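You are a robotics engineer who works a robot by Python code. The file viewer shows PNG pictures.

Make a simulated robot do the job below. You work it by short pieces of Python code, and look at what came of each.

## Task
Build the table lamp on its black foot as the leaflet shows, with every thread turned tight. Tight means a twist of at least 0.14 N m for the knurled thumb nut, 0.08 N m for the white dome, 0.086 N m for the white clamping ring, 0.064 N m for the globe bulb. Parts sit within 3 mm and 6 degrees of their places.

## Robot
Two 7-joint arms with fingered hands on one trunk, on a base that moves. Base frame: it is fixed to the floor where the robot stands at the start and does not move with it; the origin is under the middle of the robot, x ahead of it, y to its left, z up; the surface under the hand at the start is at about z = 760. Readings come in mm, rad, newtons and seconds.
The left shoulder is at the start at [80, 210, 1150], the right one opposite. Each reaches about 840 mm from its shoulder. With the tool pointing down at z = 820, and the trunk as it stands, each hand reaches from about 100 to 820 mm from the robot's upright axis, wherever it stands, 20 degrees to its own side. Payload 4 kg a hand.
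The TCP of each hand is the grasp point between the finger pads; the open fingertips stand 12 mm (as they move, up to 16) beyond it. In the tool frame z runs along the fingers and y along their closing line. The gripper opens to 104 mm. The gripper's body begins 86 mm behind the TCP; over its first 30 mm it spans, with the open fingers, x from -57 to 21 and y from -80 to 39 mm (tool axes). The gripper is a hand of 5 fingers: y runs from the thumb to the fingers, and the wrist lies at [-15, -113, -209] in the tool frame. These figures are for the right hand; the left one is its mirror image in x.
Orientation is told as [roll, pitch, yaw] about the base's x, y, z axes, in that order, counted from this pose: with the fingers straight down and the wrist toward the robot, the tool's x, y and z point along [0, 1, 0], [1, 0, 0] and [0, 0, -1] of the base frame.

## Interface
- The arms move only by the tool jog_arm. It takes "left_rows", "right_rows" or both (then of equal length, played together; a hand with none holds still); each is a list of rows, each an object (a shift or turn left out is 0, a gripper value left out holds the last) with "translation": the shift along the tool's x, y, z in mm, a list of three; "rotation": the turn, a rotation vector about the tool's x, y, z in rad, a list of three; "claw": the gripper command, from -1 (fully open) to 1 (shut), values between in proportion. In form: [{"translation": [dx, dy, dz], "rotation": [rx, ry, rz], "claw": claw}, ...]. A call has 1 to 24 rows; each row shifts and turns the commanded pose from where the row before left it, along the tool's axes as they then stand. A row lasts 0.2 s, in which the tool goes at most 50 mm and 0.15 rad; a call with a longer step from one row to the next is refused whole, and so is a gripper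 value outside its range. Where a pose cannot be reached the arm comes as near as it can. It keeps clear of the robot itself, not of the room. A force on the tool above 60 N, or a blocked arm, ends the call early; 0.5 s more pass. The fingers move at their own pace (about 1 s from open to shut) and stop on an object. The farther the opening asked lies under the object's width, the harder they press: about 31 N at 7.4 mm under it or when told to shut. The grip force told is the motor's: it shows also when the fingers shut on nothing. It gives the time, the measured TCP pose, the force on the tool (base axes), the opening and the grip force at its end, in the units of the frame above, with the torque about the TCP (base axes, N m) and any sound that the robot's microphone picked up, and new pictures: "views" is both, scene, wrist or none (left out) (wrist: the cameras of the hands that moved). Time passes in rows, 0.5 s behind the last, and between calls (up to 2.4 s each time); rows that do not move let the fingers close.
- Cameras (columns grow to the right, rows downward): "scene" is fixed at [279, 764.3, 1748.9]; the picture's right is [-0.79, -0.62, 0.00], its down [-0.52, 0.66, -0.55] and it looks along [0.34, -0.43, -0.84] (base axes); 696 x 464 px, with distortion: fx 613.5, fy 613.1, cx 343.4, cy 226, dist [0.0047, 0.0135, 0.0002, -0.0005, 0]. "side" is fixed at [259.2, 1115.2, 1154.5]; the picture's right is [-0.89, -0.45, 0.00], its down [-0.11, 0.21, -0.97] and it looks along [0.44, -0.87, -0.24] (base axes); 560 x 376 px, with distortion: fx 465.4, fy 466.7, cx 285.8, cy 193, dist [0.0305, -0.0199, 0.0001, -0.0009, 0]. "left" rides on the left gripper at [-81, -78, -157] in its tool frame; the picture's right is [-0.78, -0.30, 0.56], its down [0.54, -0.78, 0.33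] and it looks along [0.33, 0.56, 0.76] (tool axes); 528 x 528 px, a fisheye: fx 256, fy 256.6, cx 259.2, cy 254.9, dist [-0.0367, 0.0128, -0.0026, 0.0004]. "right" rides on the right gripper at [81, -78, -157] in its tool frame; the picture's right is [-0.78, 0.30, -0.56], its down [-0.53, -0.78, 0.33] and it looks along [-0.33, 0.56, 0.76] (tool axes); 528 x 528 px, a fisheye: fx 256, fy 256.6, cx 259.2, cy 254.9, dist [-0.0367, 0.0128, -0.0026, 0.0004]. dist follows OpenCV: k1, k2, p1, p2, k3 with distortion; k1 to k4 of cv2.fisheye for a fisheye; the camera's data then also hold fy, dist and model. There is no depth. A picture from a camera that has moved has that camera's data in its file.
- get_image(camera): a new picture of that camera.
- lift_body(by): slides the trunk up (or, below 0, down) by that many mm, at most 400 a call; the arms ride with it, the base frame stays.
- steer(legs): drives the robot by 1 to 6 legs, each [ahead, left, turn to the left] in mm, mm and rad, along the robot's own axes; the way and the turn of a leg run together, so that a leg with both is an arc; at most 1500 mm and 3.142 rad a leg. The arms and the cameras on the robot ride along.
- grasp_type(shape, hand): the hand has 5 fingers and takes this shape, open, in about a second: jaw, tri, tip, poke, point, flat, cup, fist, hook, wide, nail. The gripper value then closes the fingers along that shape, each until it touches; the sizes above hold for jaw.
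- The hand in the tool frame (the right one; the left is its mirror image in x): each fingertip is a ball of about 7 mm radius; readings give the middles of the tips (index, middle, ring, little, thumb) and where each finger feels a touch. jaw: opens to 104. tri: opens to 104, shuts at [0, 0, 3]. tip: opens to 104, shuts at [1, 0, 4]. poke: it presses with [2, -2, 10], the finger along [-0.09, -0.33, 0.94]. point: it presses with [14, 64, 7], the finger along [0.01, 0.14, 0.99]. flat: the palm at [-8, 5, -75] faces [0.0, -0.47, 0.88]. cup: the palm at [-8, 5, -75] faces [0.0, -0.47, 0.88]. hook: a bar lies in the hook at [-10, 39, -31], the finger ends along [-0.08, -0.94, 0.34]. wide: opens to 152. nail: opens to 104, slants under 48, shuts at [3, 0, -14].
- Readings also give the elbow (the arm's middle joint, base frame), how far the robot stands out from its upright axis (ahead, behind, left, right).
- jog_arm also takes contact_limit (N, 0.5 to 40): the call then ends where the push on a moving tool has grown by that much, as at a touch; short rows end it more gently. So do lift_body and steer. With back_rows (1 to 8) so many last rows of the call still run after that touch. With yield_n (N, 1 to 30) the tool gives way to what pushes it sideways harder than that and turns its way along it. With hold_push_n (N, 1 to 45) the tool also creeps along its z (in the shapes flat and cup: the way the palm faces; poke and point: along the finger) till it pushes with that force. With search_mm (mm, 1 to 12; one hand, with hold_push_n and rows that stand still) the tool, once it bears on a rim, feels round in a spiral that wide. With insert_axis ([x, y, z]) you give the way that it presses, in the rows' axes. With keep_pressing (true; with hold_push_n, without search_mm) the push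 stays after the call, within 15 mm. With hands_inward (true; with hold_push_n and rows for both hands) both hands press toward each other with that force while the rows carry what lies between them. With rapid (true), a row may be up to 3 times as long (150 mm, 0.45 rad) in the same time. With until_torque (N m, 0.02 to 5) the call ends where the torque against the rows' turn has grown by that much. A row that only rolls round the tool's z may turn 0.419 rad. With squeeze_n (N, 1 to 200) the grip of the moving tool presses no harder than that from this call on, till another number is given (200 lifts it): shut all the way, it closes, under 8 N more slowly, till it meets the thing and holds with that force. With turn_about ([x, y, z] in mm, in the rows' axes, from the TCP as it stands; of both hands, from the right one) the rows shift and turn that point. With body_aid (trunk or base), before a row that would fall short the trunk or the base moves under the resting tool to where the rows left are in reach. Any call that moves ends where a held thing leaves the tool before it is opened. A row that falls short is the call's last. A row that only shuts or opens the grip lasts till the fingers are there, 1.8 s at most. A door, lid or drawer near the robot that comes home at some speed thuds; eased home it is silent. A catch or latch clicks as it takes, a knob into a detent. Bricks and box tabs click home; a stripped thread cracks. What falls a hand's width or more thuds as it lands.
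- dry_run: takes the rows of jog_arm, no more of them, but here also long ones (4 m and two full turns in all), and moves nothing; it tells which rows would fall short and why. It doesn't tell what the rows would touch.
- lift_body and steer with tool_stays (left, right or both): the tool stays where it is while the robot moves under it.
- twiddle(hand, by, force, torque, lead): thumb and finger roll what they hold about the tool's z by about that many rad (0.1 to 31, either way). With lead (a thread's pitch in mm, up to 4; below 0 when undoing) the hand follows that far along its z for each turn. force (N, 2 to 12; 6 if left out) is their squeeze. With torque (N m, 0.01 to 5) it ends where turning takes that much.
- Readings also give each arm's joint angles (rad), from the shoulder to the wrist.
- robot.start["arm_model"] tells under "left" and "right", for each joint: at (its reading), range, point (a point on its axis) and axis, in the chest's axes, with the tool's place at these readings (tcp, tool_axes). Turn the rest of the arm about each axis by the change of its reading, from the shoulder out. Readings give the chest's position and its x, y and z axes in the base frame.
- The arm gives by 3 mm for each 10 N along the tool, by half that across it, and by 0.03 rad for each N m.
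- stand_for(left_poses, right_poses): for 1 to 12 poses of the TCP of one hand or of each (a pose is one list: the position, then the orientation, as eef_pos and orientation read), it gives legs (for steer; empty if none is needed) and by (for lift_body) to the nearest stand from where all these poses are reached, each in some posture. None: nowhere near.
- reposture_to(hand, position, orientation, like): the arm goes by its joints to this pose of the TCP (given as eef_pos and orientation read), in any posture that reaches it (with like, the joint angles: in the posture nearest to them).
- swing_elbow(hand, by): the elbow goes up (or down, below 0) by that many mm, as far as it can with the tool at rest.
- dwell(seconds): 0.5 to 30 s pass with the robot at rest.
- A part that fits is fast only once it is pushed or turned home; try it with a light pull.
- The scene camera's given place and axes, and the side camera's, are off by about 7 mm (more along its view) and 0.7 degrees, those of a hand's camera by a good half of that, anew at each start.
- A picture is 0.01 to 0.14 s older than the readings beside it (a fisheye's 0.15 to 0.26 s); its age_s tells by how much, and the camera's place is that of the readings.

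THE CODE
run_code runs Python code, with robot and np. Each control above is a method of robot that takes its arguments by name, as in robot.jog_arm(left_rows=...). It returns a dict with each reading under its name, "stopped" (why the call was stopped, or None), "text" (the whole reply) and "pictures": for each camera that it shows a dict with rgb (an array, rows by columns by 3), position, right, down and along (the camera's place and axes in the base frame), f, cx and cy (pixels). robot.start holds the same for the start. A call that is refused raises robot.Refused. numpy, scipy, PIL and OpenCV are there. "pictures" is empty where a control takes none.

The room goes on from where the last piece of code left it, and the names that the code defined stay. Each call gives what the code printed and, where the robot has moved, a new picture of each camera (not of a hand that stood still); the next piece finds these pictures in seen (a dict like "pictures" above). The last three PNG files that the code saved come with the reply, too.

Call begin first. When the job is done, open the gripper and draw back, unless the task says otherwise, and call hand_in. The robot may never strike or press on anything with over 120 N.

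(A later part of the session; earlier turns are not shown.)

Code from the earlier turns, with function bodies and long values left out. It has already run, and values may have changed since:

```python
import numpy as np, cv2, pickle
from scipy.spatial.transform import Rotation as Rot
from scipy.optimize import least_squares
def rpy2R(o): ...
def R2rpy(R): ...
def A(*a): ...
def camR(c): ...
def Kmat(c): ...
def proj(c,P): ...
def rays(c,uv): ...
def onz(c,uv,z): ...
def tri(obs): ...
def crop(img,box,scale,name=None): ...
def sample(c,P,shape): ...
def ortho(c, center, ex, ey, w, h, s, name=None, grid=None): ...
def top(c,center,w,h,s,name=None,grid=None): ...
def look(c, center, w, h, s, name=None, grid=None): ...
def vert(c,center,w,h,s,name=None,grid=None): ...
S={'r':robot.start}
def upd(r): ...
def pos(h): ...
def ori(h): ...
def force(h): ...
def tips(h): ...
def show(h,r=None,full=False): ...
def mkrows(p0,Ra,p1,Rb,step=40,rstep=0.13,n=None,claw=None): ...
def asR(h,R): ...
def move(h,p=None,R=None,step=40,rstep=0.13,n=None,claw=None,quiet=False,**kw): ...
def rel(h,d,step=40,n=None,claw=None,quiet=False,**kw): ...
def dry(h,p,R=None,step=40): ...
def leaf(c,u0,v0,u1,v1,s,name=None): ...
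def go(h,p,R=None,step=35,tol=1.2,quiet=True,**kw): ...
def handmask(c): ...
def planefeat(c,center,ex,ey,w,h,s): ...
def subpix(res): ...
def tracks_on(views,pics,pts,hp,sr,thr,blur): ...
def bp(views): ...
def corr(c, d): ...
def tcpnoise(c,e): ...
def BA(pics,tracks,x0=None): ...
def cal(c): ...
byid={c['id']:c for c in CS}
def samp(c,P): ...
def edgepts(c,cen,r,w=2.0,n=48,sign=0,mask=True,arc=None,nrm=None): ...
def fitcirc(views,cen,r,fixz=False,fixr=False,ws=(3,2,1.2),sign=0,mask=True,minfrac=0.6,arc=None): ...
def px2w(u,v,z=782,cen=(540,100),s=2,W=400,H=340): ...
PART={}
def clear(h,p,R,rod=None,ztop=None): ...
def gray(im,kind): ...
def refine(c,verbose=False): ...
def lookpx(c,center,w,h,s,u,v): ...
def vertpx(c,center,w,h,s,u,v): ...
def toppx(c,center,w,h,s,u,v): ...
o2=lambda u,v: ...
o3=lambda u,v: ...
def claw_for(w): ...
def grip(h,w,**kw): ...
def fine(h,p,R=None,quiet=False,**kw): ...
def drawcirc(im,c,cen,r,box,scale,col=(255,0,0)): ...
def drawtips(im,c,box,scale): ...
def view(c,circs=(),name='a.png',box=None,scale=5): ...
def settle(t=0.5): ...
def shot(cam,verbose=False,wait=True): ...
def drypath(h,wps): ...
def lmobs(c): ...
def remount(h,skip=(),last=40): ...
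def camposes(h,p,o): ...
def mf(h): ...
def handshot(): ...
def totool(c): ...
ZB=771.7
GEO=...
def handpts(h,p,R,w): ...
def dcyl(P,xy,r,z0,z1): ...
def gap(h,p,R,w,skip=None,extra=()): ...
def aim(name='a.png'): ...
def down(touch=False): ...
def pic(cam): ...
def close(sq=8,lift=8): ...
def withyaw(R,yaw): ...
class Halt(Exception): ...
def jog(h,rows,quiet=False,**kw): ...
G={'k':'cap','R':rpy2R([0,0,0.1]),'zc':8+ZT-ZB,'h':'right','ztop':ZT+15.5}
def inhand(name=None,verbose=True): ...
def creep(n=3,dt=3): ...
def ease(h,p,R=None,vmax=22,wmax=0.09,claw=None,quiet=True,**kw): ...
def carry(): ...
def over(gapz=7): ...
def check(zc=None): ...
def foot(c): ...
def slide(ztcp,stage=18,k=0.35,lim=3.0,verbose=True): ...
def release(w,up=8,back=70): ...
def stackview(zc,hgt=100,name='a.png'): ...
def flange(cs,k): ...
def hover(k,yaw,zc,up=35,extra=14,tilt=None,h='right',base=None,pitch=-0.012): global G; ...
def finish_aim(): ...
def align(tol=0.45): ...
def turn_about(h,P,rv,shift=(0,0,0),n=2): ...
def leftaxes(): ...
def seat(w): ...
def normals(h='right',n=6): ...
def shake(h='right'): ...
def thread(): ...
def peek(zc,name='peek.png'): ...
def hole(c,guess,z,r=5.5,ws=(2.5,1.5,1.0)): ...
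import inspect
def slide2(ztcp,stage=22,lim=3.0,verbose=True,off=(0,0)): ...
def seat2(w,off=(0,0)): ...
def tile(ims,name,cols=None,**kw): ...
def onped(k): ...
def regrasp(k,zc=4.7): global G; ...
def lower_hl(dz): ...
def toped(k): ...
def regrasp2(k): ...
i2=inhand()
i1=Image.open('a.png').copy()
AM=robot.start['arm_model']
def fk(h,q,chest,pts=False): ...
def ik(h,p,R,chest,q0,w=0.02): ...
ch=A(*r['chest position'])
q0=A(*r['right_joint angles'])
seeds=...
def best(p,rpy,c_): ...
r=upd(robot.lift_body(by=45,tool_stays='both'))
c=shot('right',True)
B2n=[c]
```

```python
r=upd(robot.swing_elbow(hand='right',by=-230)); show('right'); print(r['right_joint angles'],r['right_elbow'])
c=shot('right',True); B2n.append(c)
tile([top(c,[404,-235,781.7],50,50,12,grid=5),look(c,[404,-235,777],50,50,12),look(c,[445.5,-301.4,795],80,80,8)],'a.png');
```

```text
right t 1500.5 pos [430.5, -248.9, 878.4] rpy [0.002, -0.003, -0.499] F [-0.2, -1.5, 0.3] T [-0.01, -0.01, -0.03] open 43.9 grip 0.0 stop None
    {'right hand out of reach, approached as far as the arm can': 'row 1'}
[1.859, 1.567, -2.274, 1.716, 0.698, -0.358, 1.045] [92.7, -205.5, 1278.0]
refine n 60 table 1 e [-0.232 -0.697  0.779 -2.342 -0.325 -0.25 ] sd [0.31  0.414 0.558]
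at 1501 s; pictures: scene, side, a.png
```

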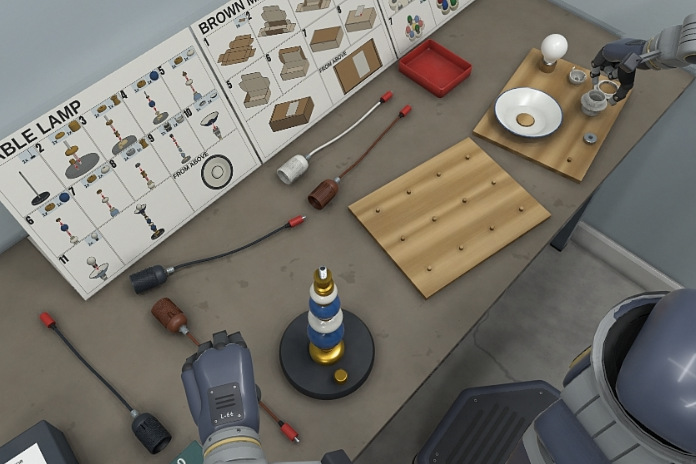

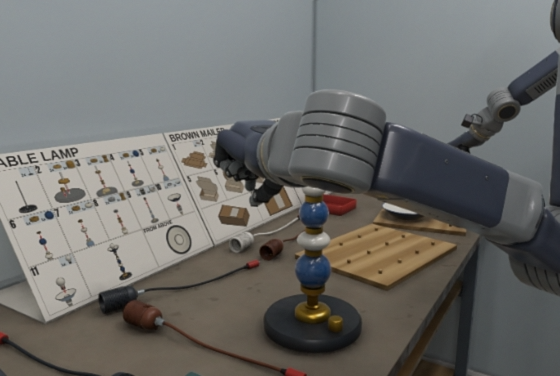

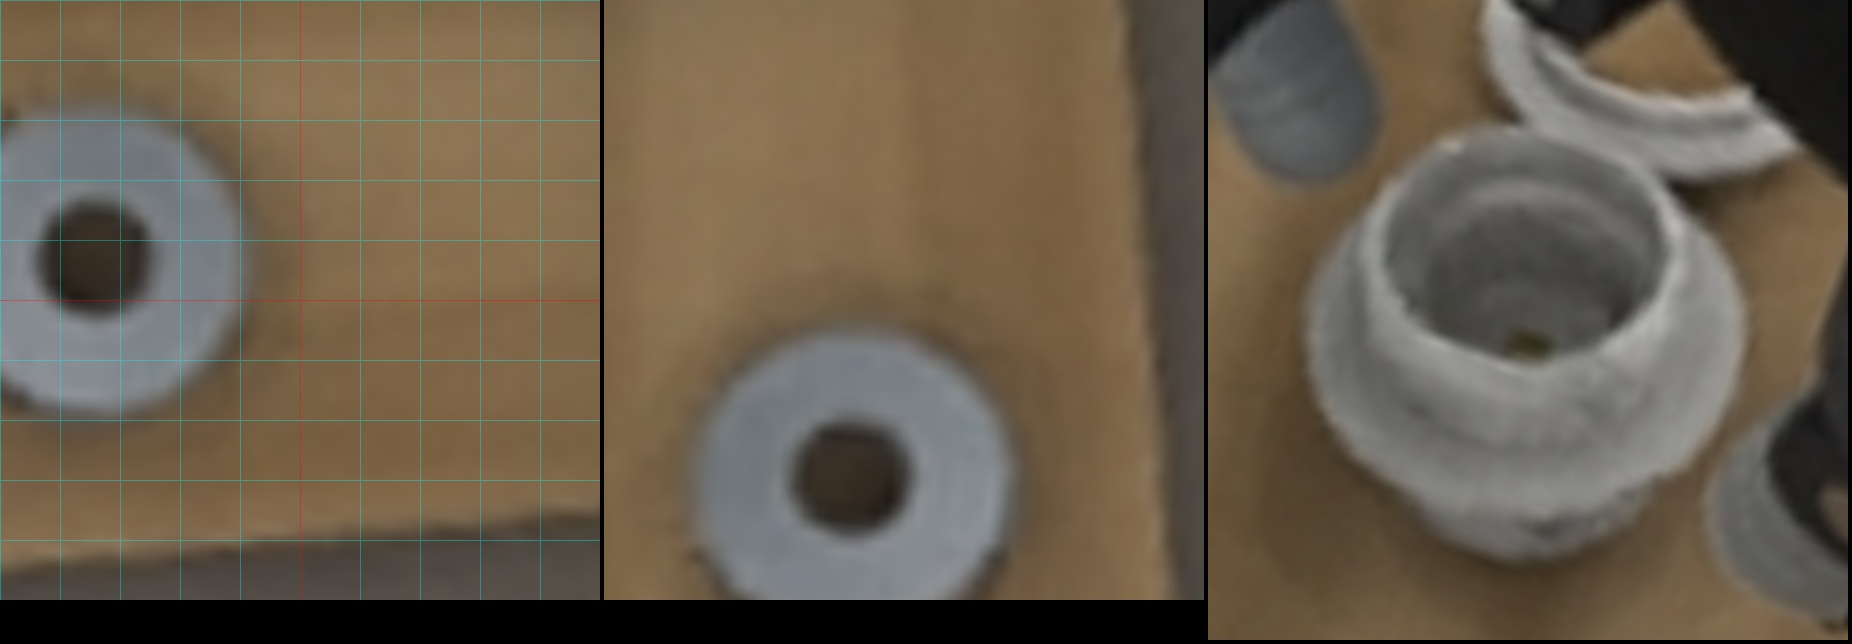

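```python
ease('right',[440,-250,940],None)
ease('right',[520,40,960],rpy2R([0,0,0.0]),vmax=35,wmax=0.12); print(S['r']['right_joint angles'],S['r']['right_elbow'])
r=upd(robot.swing_elbow(hand='right',by=-200)); show('right'); print(r['right_joint angles'],r['right_elbow'])
for q in (r['right_joint angles'],[0.96,0.072,0.262,1.545,0.475,-1.187,-0.911]):
    print(fk('right',q,A(*r['chest position']),True)[2].round(0).tolist())
```

```text
[1.279, 1.536, -2.016, 2.162, 0.627, -0.932, 1.271] [253.5, -214.1, 1268.4]
right t 1507.4 pos [521.0, 41.0, 959.1] rpy [-0.001, 0.004, -0.005] F [0.7, 0.6, -0.4] T [0.03, 0.0, 0.0] open 43.9 grip 0.2 stop None
[1.503, 0.813, -1.686, 2.162, 0.511, -1.351, 0.576] [182.0, -142.9, 1066.9]
[[185.0, 76.0, 1338.0], [185.0, 76.0, 1268.0], [189.0, 10.0, 1206.0], [180.0, -144.0, 1063.0], [244.0, -84.0, 1105.0], [406.0, 23.0, 1170.0], [448.0, 23.0, 1114.0]]
[[185.0, 76.0, 1338.0], [185.0, 76.0, 1268.0], [189.0, 70.0, 1178.0], [191.0, 77.0, 967.0], [223.0, -12.0, 991.0], [293.0, -204.0, 1000.0], [332.0, -220.0, 944.0]]
at 1507 s; pictures: scene, right, side
```

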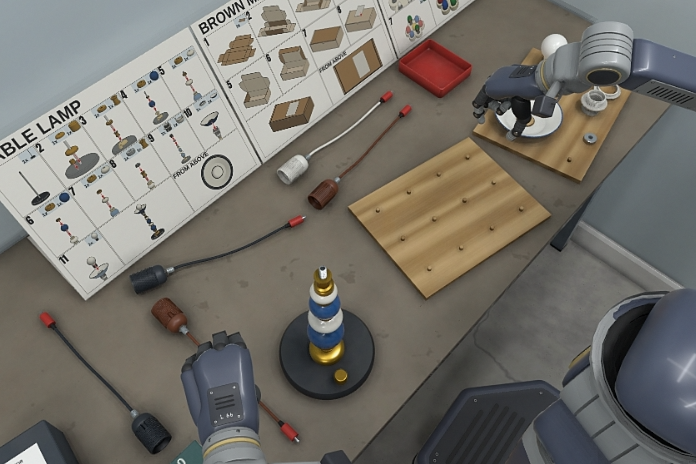

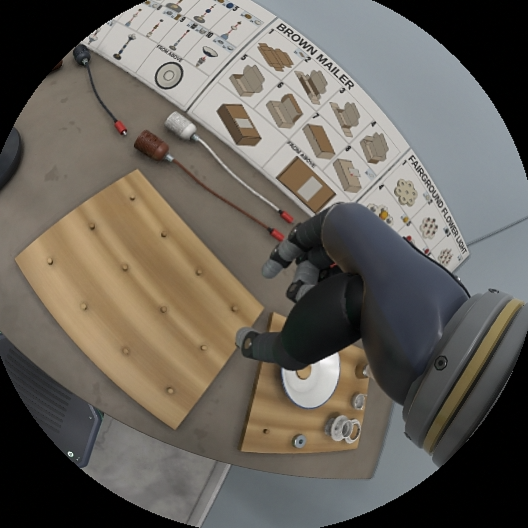

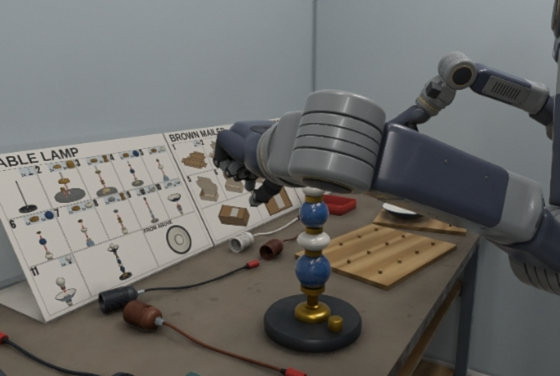

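```python
c=B2n[-1]; x,e=hole(c,[407.5,-218],781.7,r=4.8); print(x,e); x2,n,e=fitcirc([c],[407.5,-218,781.7],13,fixz=True,mask=False,minfrac=0.4); print(x2,e)
PART['nut']=A(x[0],x[1],781.7,4.8); GEO['nut']=(13,10,'c')
r=upd(robot.swing_elbow(hand='right',by=-70)); print(r['right_joint angles'],r['right_elbow'])
ease('right',[x[0],x[1],880],rpy2R([0,-0.012,-0.8]),vmax=30,wmax=0.12); print(S['r']['right_joint angles'],S['r']['right_elbow']); show('right')
c=shot('right',True); B2n.append(c)
tile([top(c,[x[0],x[1],781.7],50,50,12,grid=5),look(c,[445.5,-301.4,795],80,80,8)],'a.png');
```

```text
[ 407.367 -217.83   781.7      4.736] 0.22077052658111151
[ 407.36  -217.428  781.7     12.574] 0.18919437561585628
[1.504, 0.417, -1.471, 2.162, 0.347, -1.52, 0.213] [174.7, -44.1, 992.0]
[1.847, 1.574, -2.347, 1.909, 0.316, -0.679, 1.693] [92.2, -208.0, 1279.7]
right t 1512.3 pos [406.4, -219.1, 880.6] rpy [-0.002, -0.009, -0.799] F [0.3, 0.3, 0.4] T [0.04, -0.01, 0.01] open 43.9 grip 0.2 stop None
    {"right joints allow a turn about the tool's z of": [2.269, -6.109]}
refine n 41 table 2 e [-0.876 -1.054  0.246 -1.956 -0.028  1.91 ] sd [0.178 0.22  0.431]
at 1513 s; pictures: scene, right, side, a.png
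```

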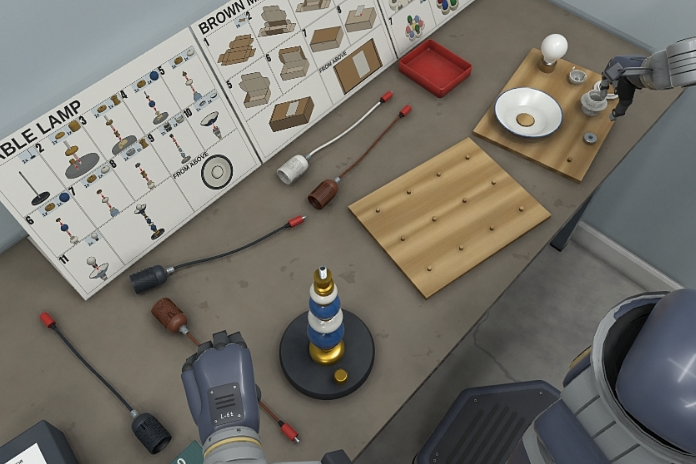

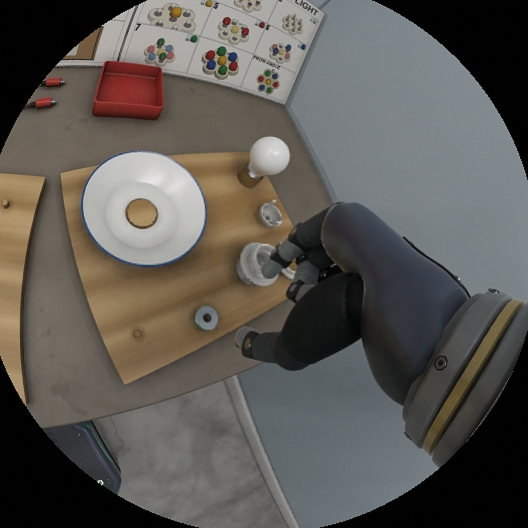

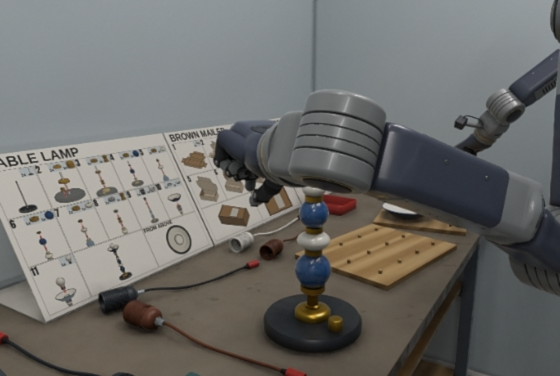

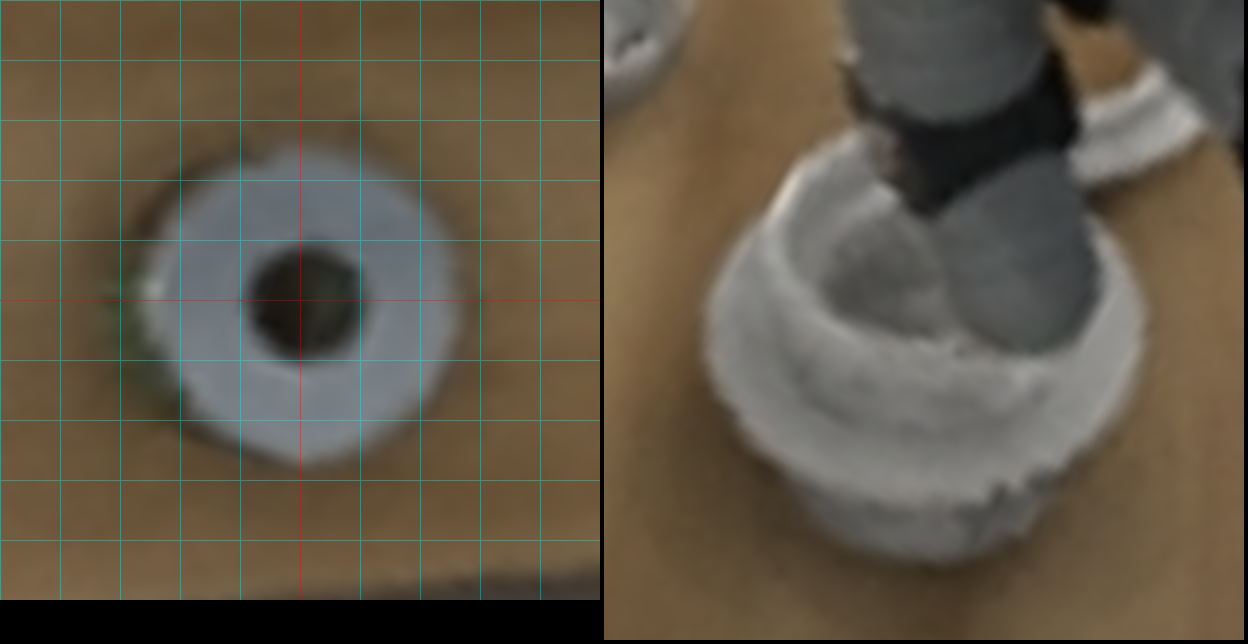

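```python
def hole(c,guess,z,r=None,ws=(2.5,1.5,1.0)):
    r=r or G.get('hr',5.5)
    x,n,e=fitcirc([c],[guess[0],guess[1],z],r,fixz=True,mask=False,ws=ws,minfrac=0.4); return x,e
LEFTON={'nut'}; GEO['sock']=(28,42,'c'); LEFTON.add('sock')
ease('right',[PART['nut'][0],PART['nut'][1],820],rpy2R([0,-0.012,-0.6]),claw=claw_for(38))
c=shot('right',True); B2n.append(c); print(S['r']['right_joint angles'])
vs=B2n+[byid[i] for i in (2,3,4)]
for r0 in (4.8,12.8):
    print(fitcirc(B2n,[407.4,-218,781.7],r0,mask=False,minfrac=0.4),fitcirc(vs,[407.4,-218,781.7],r0,mask=True,minfrac=0.4))
tile([top(c,[407.4,-218,781.7],50,50,12,grid=5),look(c,[407.4,-218,777],50,50,12)],'a.png');
```

```text
refine n 43 table 1 e [-0.332  1.162 -0.378 -1.049  0.722  2.221] sd [0.471 0.396 0.564]
[1.855, 1.419, -2.426, 1.723, 0.124, -0.469, 1.611]
(array([ 407.248, -217.321,  783.191,    4.699]), 4, np.float64(0.19596406989590243)) (array([ 407.512, -218.401,  780.754,    4.793]), 5, np.float64(0.3039965427749909))
(array([ 407.189, -216.949,  783.067,   12.641]), 4, np.float64(0.2987418907312307)) (array([ 407.821, -218.411,  779.32 ,   12.855]), 6, np.float64(0.37884072444577654))
at 1515 s; pictures: scene, right, side, a.png
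```

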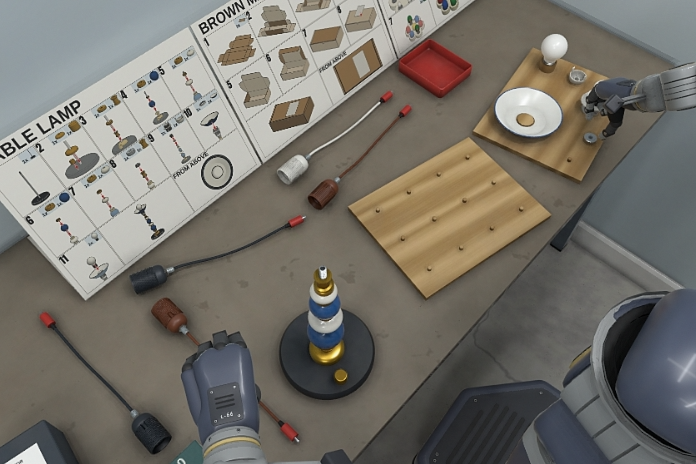

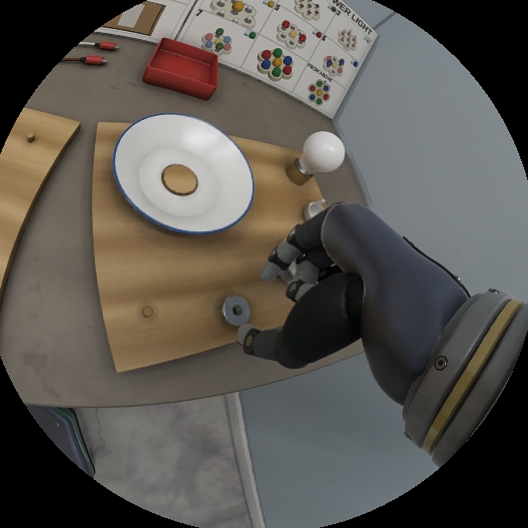

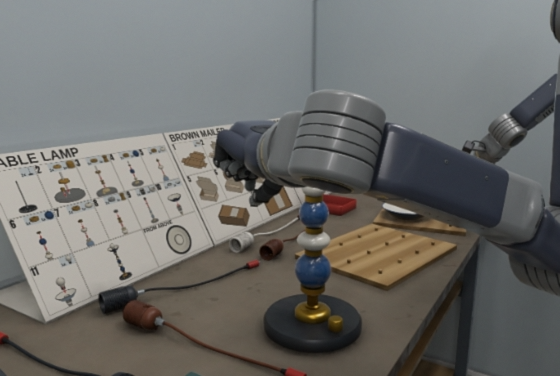

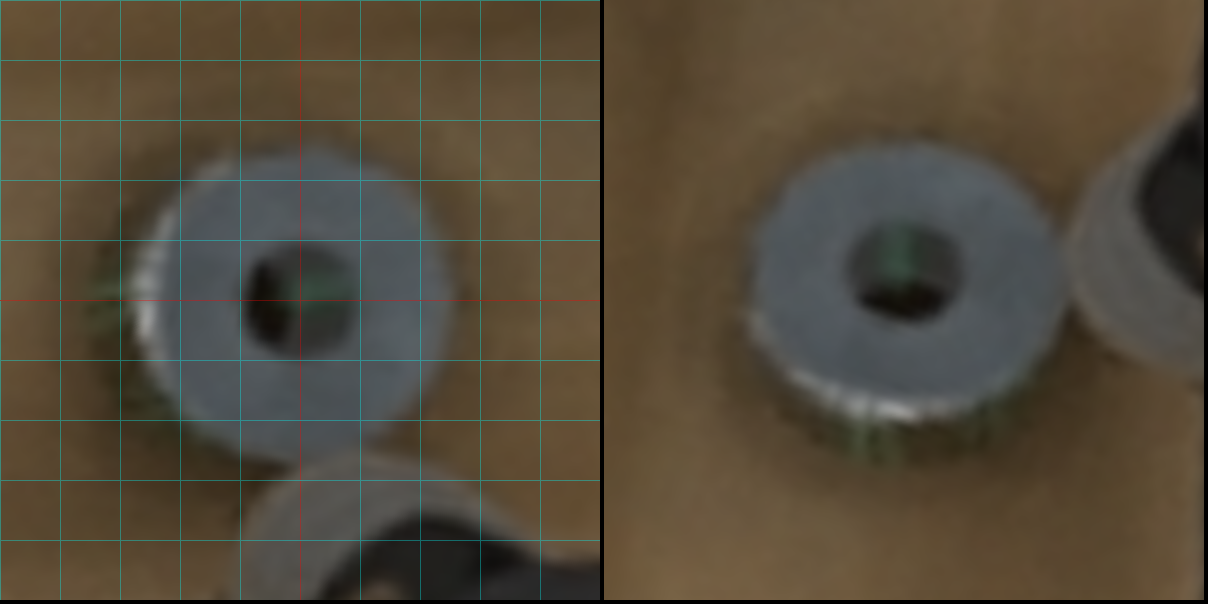

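```python
GEO['nut']=(13,8.6,'c'); PART['nut']=A(407.3,-218.3,780.3,4.8)
G={'k':'nut','R':rpy2R([0,-0.012,-0.6]),'zc':8.0,'h':'right','ztop':ZB+8.6,'hh':8.6,'hr':4.8}
print(gap('right',A(407.3,-218.3,783),G['R'],38,'nut'))
c=aim(); c=down(touch=True)
```

```text
(np.float64(16.8), 'sock')
refine n 42 table 1 e [-0.373  1.411 -0.162 -0.968  0.794  1.935] sd [0.473 0.401 0.567]
hole [ 407.439 -218.851  780.3      4.836] 0.1 vs [ 407.3 -218.3  780.3] to go [ -0.495  -2.698 -37.029] rot err [-0.004  0.001  0.004]
refine n 35 table 1 e [-0.205  1.082  0.224 -0.309  0.529  1.334] sd [0.511 0.397 0.55 ]
hole [ 407.492 -217.822  780.3      4.345] 0.2 vs [ 407.3 -218.3  780.3] to go [-0.534  0.494 -3.036] rot err [-0.004  0.002  0.004]
right t 1520.5 pos [407.6, -220.0, 783.7] rpy [0.003, -0.01, -0.605] F [-0.1, -0.8, 0.6] T [0.04, 0.04, 0.01] open 39.2 grip 0.0 stop stopped in row 6 (right hand): the force on the tool changed by as much as was asked; the commanded pose now lies on the row's line, as far along as the tool got
    {"right joints allow a turn about the tool's z of": [2.967, -5.585], 'stopped in row 6 (right hand)': "the force on the tool changed by as much as was asked; the commanded pose now lies on the row's line, as far along as the tool got"}
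touch [ 407.6 -220.   783.7] [-0.24  0.08  0.04]
refine n 33 table 1 e [ 1.148  0.291  0.907 -0.626  0.072  1.914] sd [0.519 0.401 0.554]
hole [ 407.802 -217.546  780.3      3.829] 0.21 vs [ 407.3 -218.3  780.3] to go [-0.441  0.779 -1.045] rot err [-0.004  0.002  0.004]
at 1522 s; pictures: scene, right, side, a.png
```

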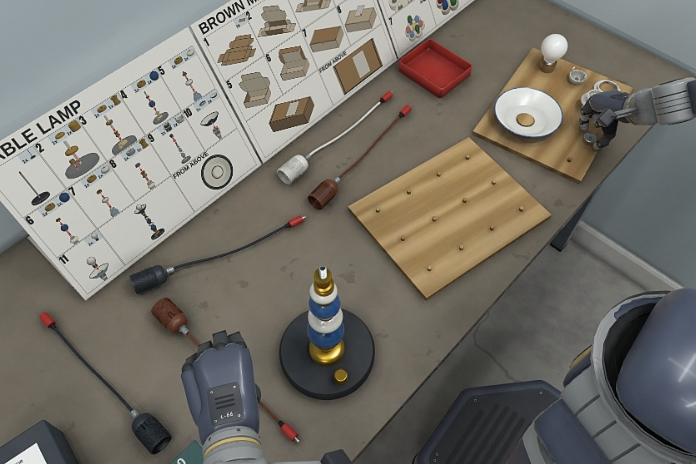

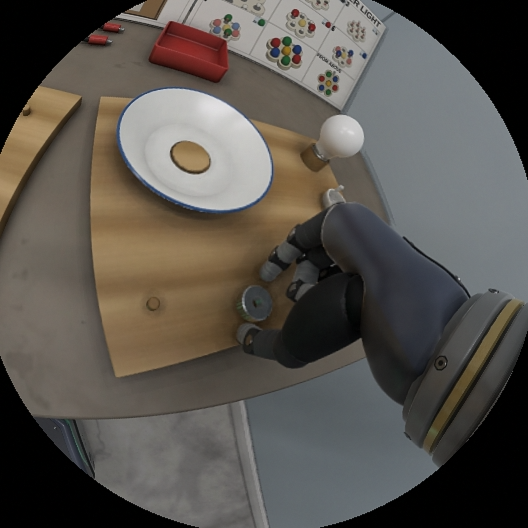

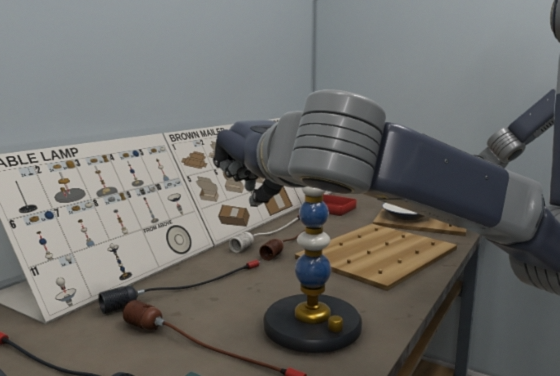

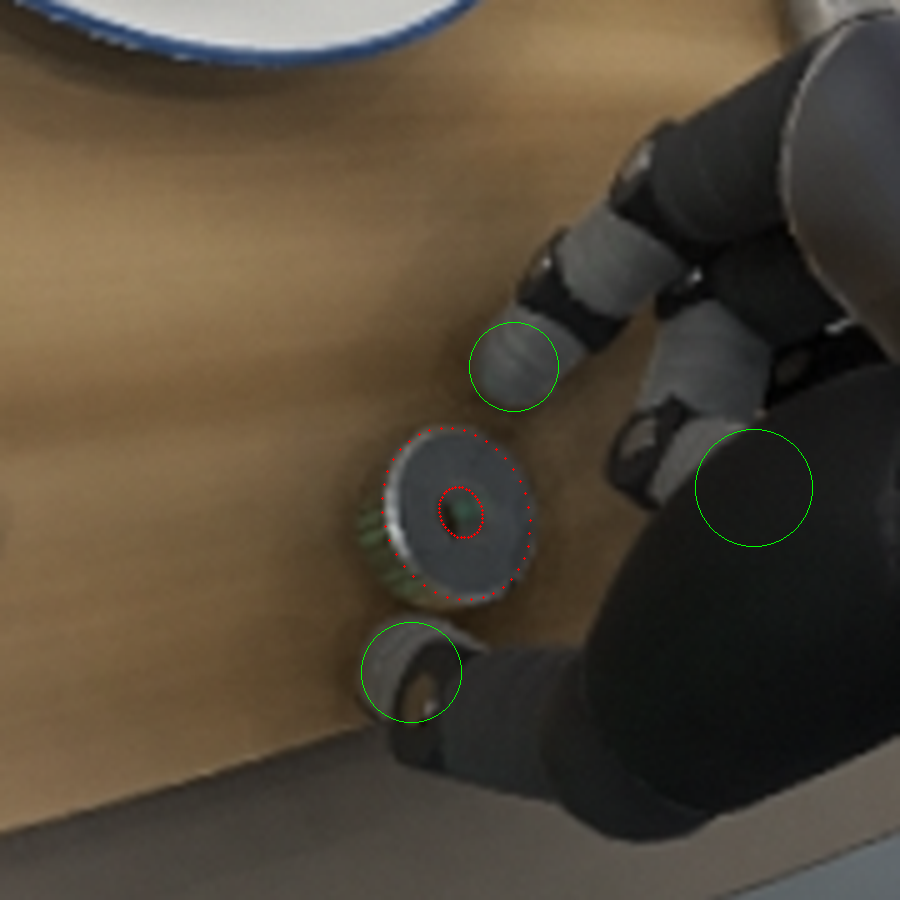

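```python
G['ztop']=ZB+9.8; G['hh']=9.8; GEO['nut']=(13,9.8,'c')
r=rel('right',[0,0,-1.6],step=0.5,contact_limit=2.5,quiet=True); print(pos('right'),mf('right'),S['r'].get('right_touch'))
close(sq=6,lift=4); normals(n=4); ims=creep(2,2)
```

```text
right t 1522.9 pos [407.6, -220.7, 784.1] rpy [0.005, -0.01, -0.605] F [0.2, -0.1, 0.0] T [-0.03, 0.03, 0.04] open 39.4 grip 0.0 stop stopped in row 4 (right hand): the force on the tool changed by as much as was asked; the commanded pose now lies on the row's line, as far along as the tool got
    {"right joints allow a turn about the tool's z of": [2.967, -5.585], 'stopped in row 4 (right hand)': "the force on the tool changed by as much as was asked; the commanded pose now lies on the row's line, as far along as the tool got"}
[ 407.6 -220.7  784.1] [ 0.16 -0.11  0.  ] None
right t 1524.6 pos [407.9, -220.5, 784.4] rpy [0.005, -0.01, -0.605] F [0.1, -0.1, 1.6] T [0.04, 0.03, 0.02] open 22.1 grip 6.0 stop None
    {'left_mean force': [-0.1, 0.1, 0.01], 'right_mean force': [-0.15, 0.0, 0.28], 'right_touch': [[0.6, 12.2, 3.9], None, None, None, [1.1, -17.3, 7.0]], "right joints allow a turn about the tool's z of": [2.967, -5.585]}
closed: hole local [0.143 0.104 2.45 ] [ 407.845 -218.195  781.5      3.875] [-0.14 -0.3   1.1 ] 6.3
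lifted [ 407.7 -218.8  788.2] [ 0.01  0.   -0.42] 21.9 6.1 [[0.4, 11.6, 4.1], None, None, None, [1.5, -14.2, 2.7]]
t 1527.7 in hand [ 1.39  -0.625  2.448] r 5.15 e 0.16 world [ 407.505 -216.952  785.016] tp [ 407.202 -218.447  787.464] open 21.7 6.0
touch [[1.2, 12.0, 4.0], [1.2, -14.4, 3.2]] tips [[0.7, 16.5, 4.6], [-0.2, -19.8, 2.8]] contact minus centre, height [ 0.58 -0.29]
    [0.02, 0.08, -0.4] [[0.8, 11.4, 3.8], None, None, None, [1.3, -14.5, 2.9]]
t 1532.2 in hand [ 1.399 -0.622  2.448] r 5.14 e 0.14 world [ 407.556 -216.97   785.008] tp [ 407.245 -218.471  787.456] open 21.7 6.3
    [-0.07, 0.06, -0.52] [[1.0, 12.8, 4.4], None, None, None, [1.3, -14.6, 3.4]]
t 1534.7 in hand [ 1.385 -0.724  2.447] r 5.13 e 0.17 world [ 407.286 -216.959  785.026] tp [ 407.067 -218.505  787.473] open 21.7 6.1
at 1535 s; pictures: scene, right, side, a.png
```

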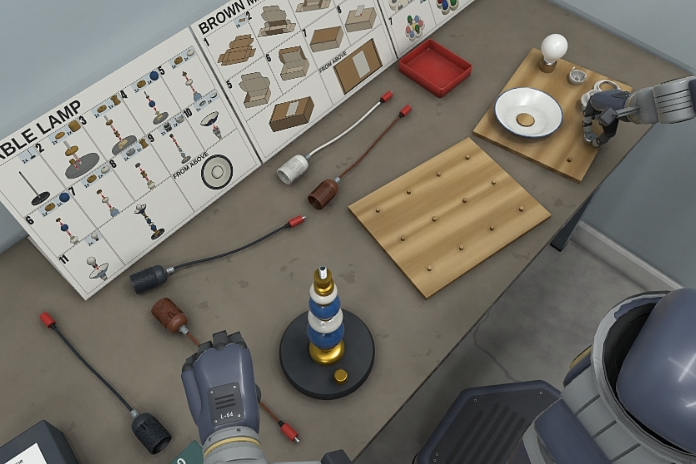

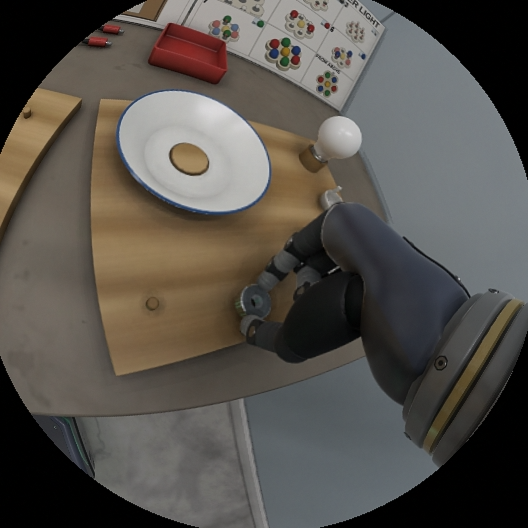

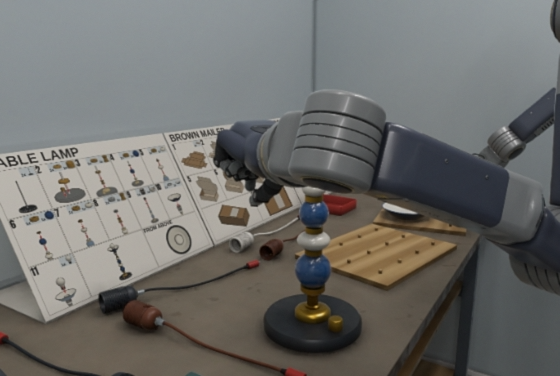

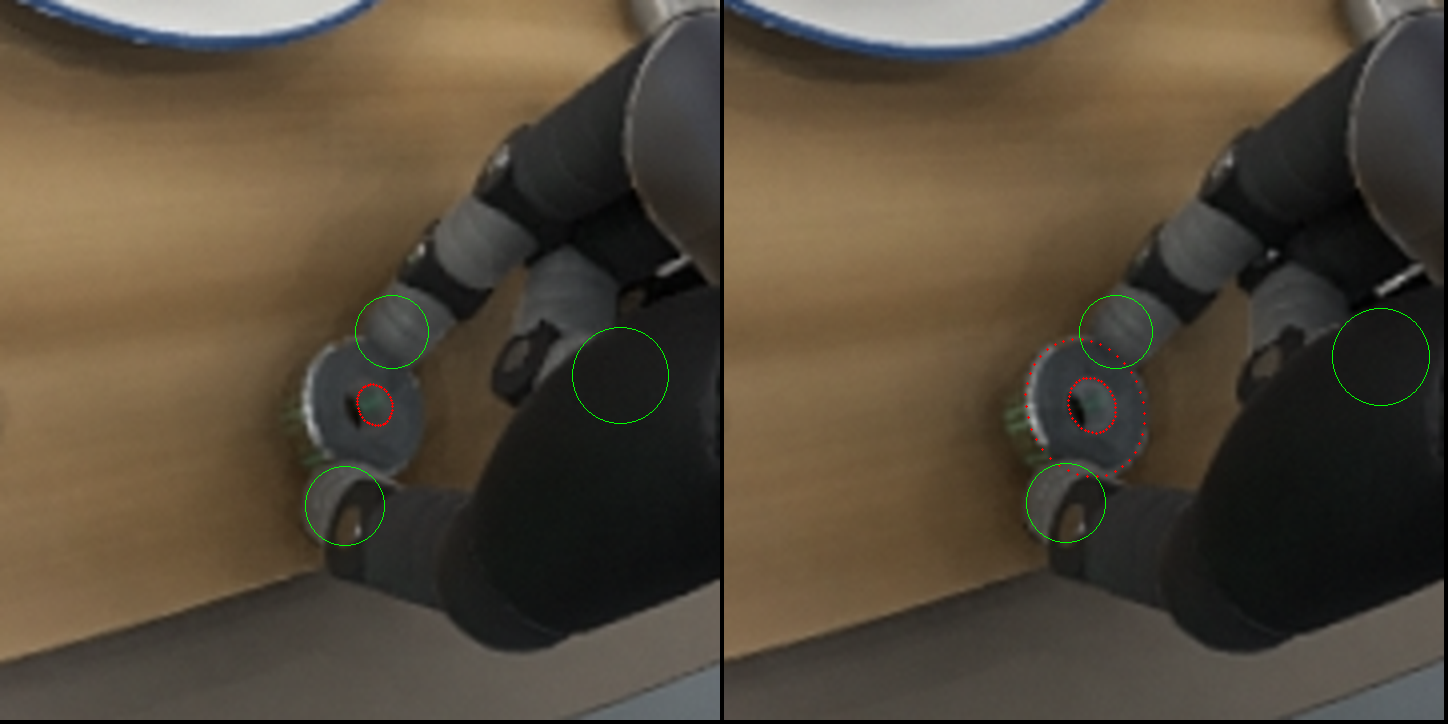

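```python
G['hl']=G['loc'].copy(); shake(); i0=creep(1,1)[0]
LEFTON.discard('nut'); p=pos('right'); R0=G['R']
ease('right',[p[0]+5,p[1]+5,825],None,vmax=8)
ease('right',[490,-30,825],withyaw(R0,0.0),vmax=20); i1=inhand()
ease('right',[550,300,835],withyaw(R0,0.6),vmax=24); i2=inhand(); print(S['r']['right_joint angles'],S['r']['right_elbow'])
tile([i0,i1,i2],'a.png');
```

```text
[-0.08, 0.09, -0.3] [[0.8, 12.4, 3.7], None, None, None, [0.9, -13.9, 3.2]]
t 1537.7 in hand [ 1.361 -0.701  2.447] r 5.14 e 0.11 world [ 406.893 -217.733  786.388] tp [ 406.674 -219.247  788.835] open 21.7 6.1
Traceback (most recent call last):
  File "code168", line 4, in <module>
    ease('right',[490,-30,825],withyaw(R0,0.0),vmax=20); i1=inhand()
    ~~~~^^^^^^^^^^^^^^^^^^^^^^^^^^^^^^^^^^^^^^^^^^^^^^^
  File "code69", line 11, in ease
    if not dr['text'].startswith('every'): raise Halt(dr['text'])
                                           ^^^^^^^^^^^^^^^^^^^^^^
Halt: right hand would fall short: row 9, 10, 12, 15 (row 9: joint 1, 3 at its end (1 is at the shoulder); short by 19.0 mm and 0.052 rad; another posture of the arm reaches the last pose; with body_aid the robot looks for a place from which the rows are in reach)
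right fingertips at the last pose, as now bent (base frame): [[388.0, -16.0, 821.0], [369.0, -24.0, 884.0], [367.0, -41.0, 891.0], [365.0, -53.0, 896.0], [352.0, -16.0, 822.0]]
at 1540 s; pictures: scene, right, side
```

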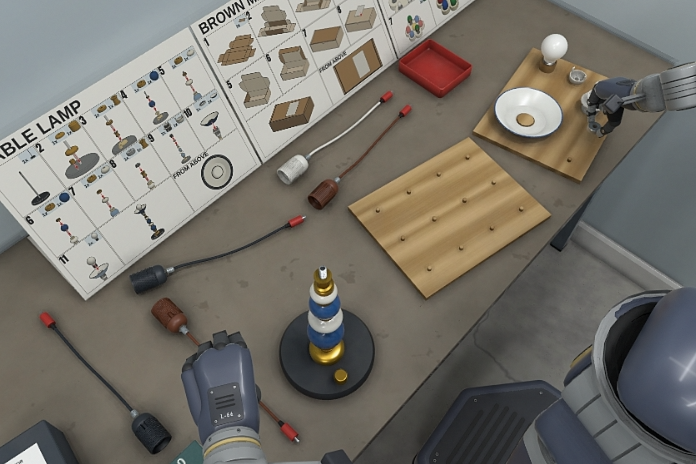

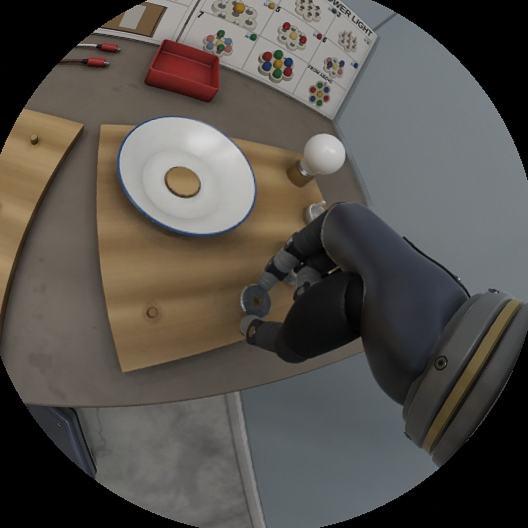

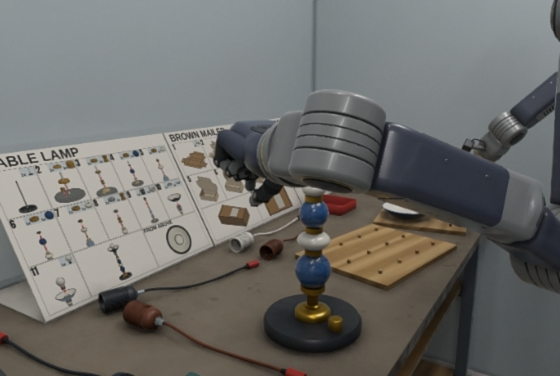

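```python
def easerows(p0,Ra,p,Rb,vmax=22,wmax=0.09):
    d=np.array(p,float)-p0; rv=Rot.from_matrix(Ra.T@Rb).as_rotvec()
    n=int(np.clip(np.ceil(1.5*max(np.linalg.norm(d)/vmax,np.linalg.norm(rv)/wmax))+1,3,24))
    t=np.linspace(0,1,n+1); s=np.diff(t*t*(3-2*t)); rows=[];R=Ra.copy()
    for a in s:
        rows.append({'translation':(R.T@(d*a)).tolist(),'rotation':(rv*a).tolist()}); R=R@Rot.from_rotvec(rv*a).as_matrix()
    return rows
def can(p,R,h='right',**kw): return robot.dry_run(**{h+'_rows':easerows(pos(h),ori(h),p,R,**kw)})['text'].split('\n')[0][:150]
for p,y in [([490,-60,880],-0.4),([500,-100,900],-0.3),([520,0,900],-0.3),([520,0,930],0),([540,-100,860],-0.3),([560,0,860],-0.2)]:
    print(p,y,can(p,withyaw(R0,y)))
print(S['r']['right_joint angles'])
```

```text
[490, -60, 880] -0.4 every row is in reach
[500, -100, 900] -0.3 every row is in reach
[520, 0, 900] -0.3 right hand would fall short: row 15, 18 (row 15: joint 1, 3 at its end (1 is at the shoulder); short by 8.0 mm and 0.017 rad; another posture of the a
[520, 0, 930] 0 every row is in reach
[540, -100, 860] -0.3 every row is in reach
[560, 0, 860] -0.2 every row is in reach
[1.859, 1.422, -2.426, 1.745, 0.12, -0.487, 1.614]
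at 1540 s; pictures: scene, side
```

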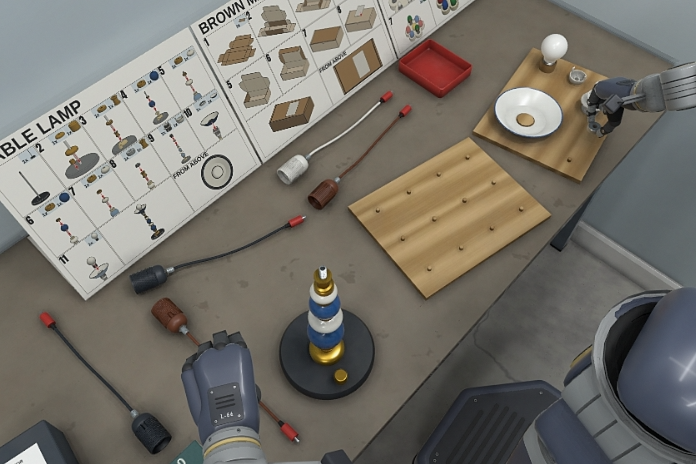

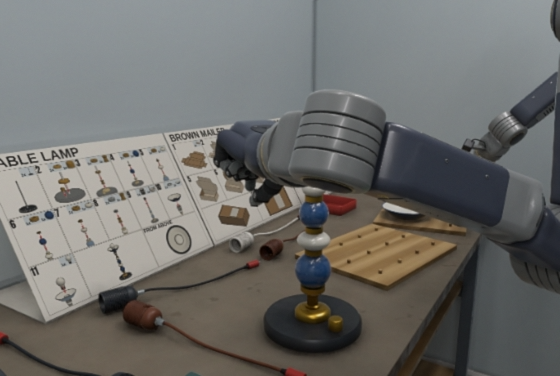

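```python
ease('right',[545,-100,860],withyaw(R0,-0.3),vmax=16); i0=inhand(); print(S['r']['right_joint angles'])
ease('right',[590,120,860],withyaw(R0,0.1),vmax=20); i1=inhand(); print(S['r']['right_joint angles'])
ease('right',[565,330,870],withyaw(R0,0.6),vmax=20); i2=inhand(); print(S['r']['right_joint angles'],S['r']['right_elbow'])
tile([i0,i1,i2],'a.png');
```

```text
t 1544.0 in hand [ 2.371 -0.964  2.441] r 4.31 e 0.35 world [455.968 -38.452 858.01 ] tp [456.193 -40.986 860.467] open 21.7 6.3
[1.599, 1.344, -2.393, 2.075, 0.099, -0.857, 1.553]
t 1548.2 in hand [ 2.608 -2.066  2.446] r 3.65 e 0.21 world [472.31  168.235 857.026] tp [474.633 165.857 859.475] open 21.7 6.1
[1.035, 0.998, -2.246, 2.066, 0.079, -1.206, 1.424]
t 1553.0 in hand [ 1.135 -0.049  2.446] r 4.93 e 0.1 world [455.831 351.643 866.933] tp [456.522 350.723 869.372] open 21.6 5.8
[0.377, 0.899, -1.901, 1.854, 0.25, -1.189, 1.161] [400.3, -29.0, 1085.6]
at 1553 s; pictures: scene, right, side, a.png
```

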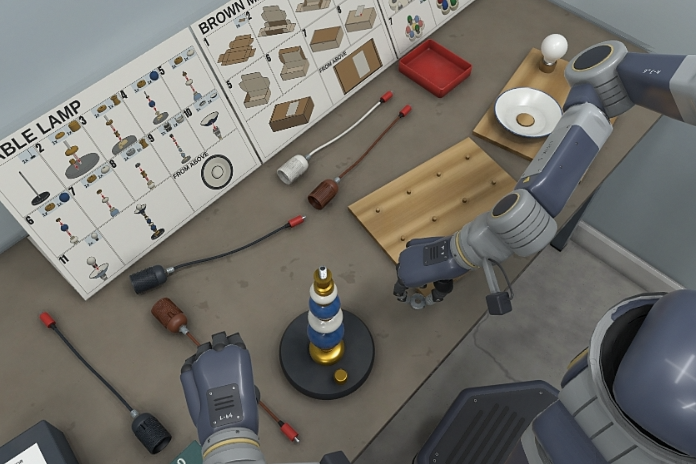

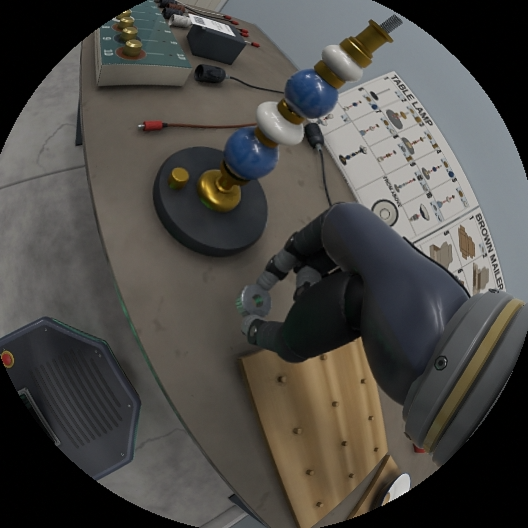

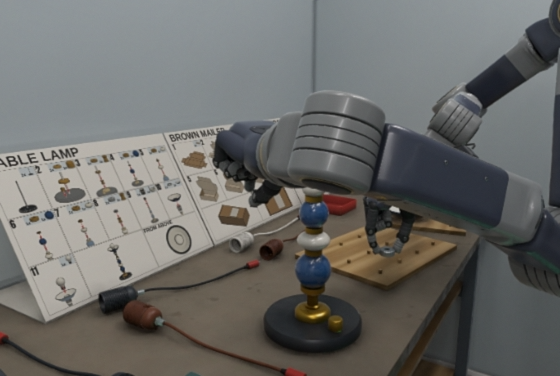

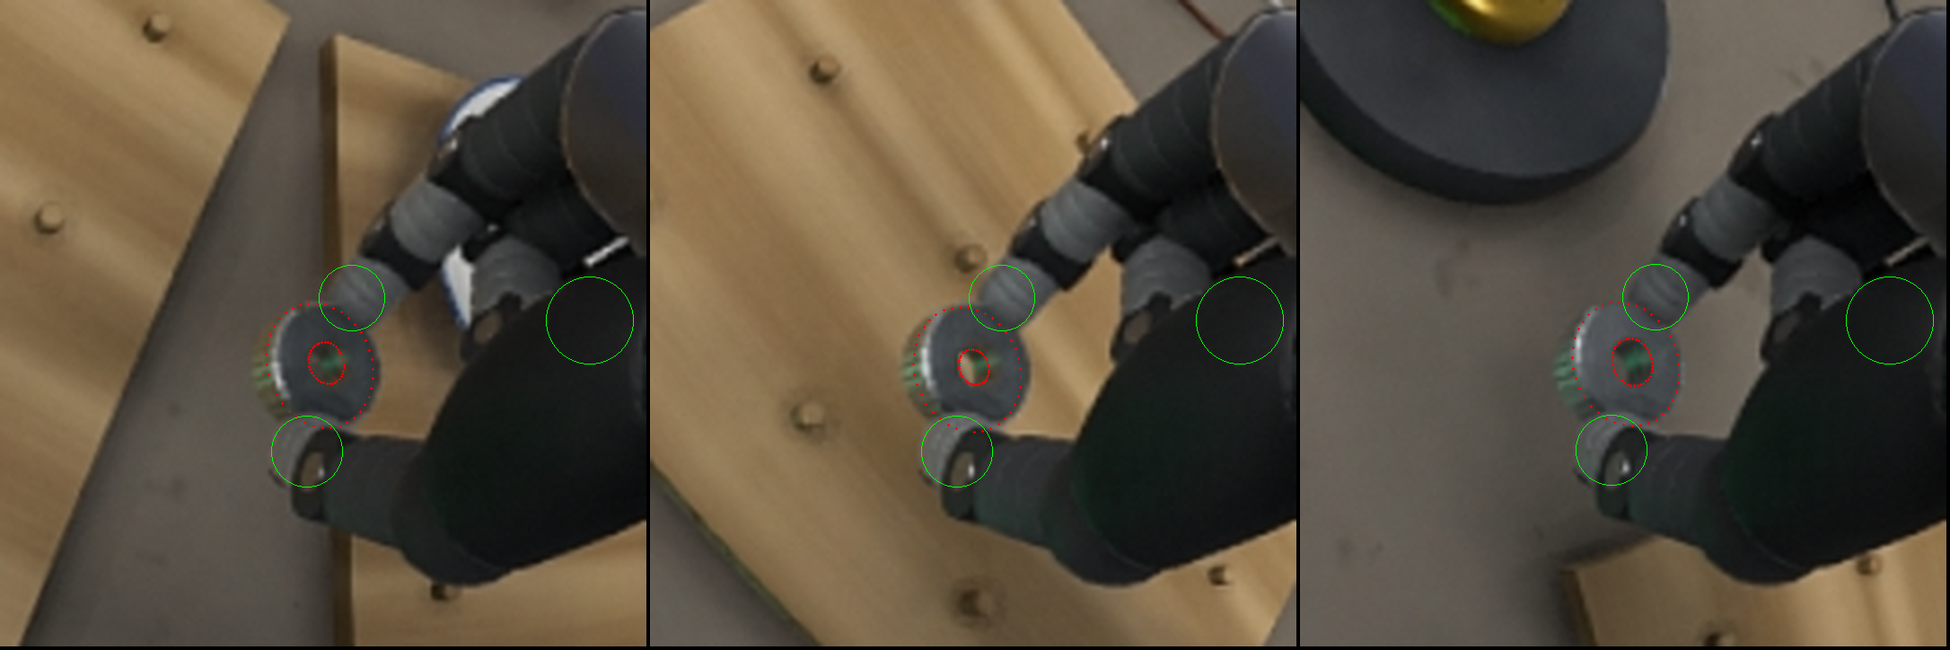

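```python
import types
def names(code):
    o=set(code.co_names)
    for k_ in code.co_consts:
        if isinstance(k_,types.CodeType): o|=names(k_)
    return o
used={}
for n_,f_ in list(globals().items()):
    if isinstance(f_,types.FunctionType) and f_.__globals__ is globals():
        for m_ in names(f_.__code__):
            if m_ in globals() and not callable(globals()[m_]) and not isinstance(globals()[m_],types.ModuleType): used.setdefault(m_,[]).append(n_)
for m_,v_ in used.items(): print(m_,type(globals()[m_]).__name__,v_[:6])
print(R0)
R0=np.array([[0,1,0],[1,0,0],[0,0,-1.]])
print(rpy2R([0,0,0])); show('right')
```

```text
save set ['crop', 'ortho', 'tile', 'view', '_oldtile']
R0 ndarray ['rpy2R', 'R2rpy']
T ndarray ['R2rpy', 'proj', 'mkrows', 'pic', 'corr', 'tcpnoise']
c_ ndarray ['proj', 'rays', 'handmask', 'edgepts', 'clear', 'drawcirc']
S dict ['upd', 'pos', 'ori', 'force', 'tips', 'show']
BASEKEYS set ['show']
robot Robot ['jog', 'dry', 'pic', 'settle', 'drypath', 'mf']
LOG list ['pic', 'remount']
NOM dict ['pic']
ley ndarray ['leaf']
lex ndarray ['leaf']
TL ndarray ['leaf']
NAMES list ['BA']
MOUNT dict ['cal', 'remount']
x ndarray ['fitcirc', 'refine', 'remount', 'ik']
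ROD ndarray ['clear', 'over', 'check', 'foot', 'stackview', 'align']
LM list ['refine', 'lmobs']
b2b dict ['o2']
b2c dict ['o3']
OBS dict ['remount']
ZB float ['gap', 'hover', 'aim', 'inhand']
LEFTON set ['gap', 'toped']
PEGS list ['gap']
PART dict ['gap', 'hover', 'aim', 'close', 'flange', 'onped']
GEO dict ['gap', 'hover', 'aim', 'inhand']
G dict ['hole', 'hover', 'aim', 'down', 'inhand', 'close']
TILT float ['hover']
YR float ['over', 'carry']
STACK float ['seat', 'seat2']
ZP float ['onped', 'regrasp', 'toped']
AM dict ['fk', 'ik']
seeds list ['best']
[[ 0.565  0.825  0.01 ]
 [ 0.825 -0.565 -0.007]
 [ 0.     0.012 -1.   ]]
[[ 0.  1.  0.]
 [ 1.  0.  0.]
 [ 0.  0. -1.]]
right t 1553.0 pos [456.7, 351.2, 869.1] rpy [0.006, 0.0, 0.601] F [0.0, 0.0, -0.6] T [0.01, 0.02, -0.01] open 21.6 grip 5.8 stop None
    {'left_mean force': [-0.01, -0.03, -0.59], 'right_mean force': [-0.23, 0.25, -0.51], 'right_touch': [[1.2, 12.4, 3.6], None, None, None, [-0.1, -13.4, 3.5]]}
at 1553 s; pictures: none, as the robot has not moved
```

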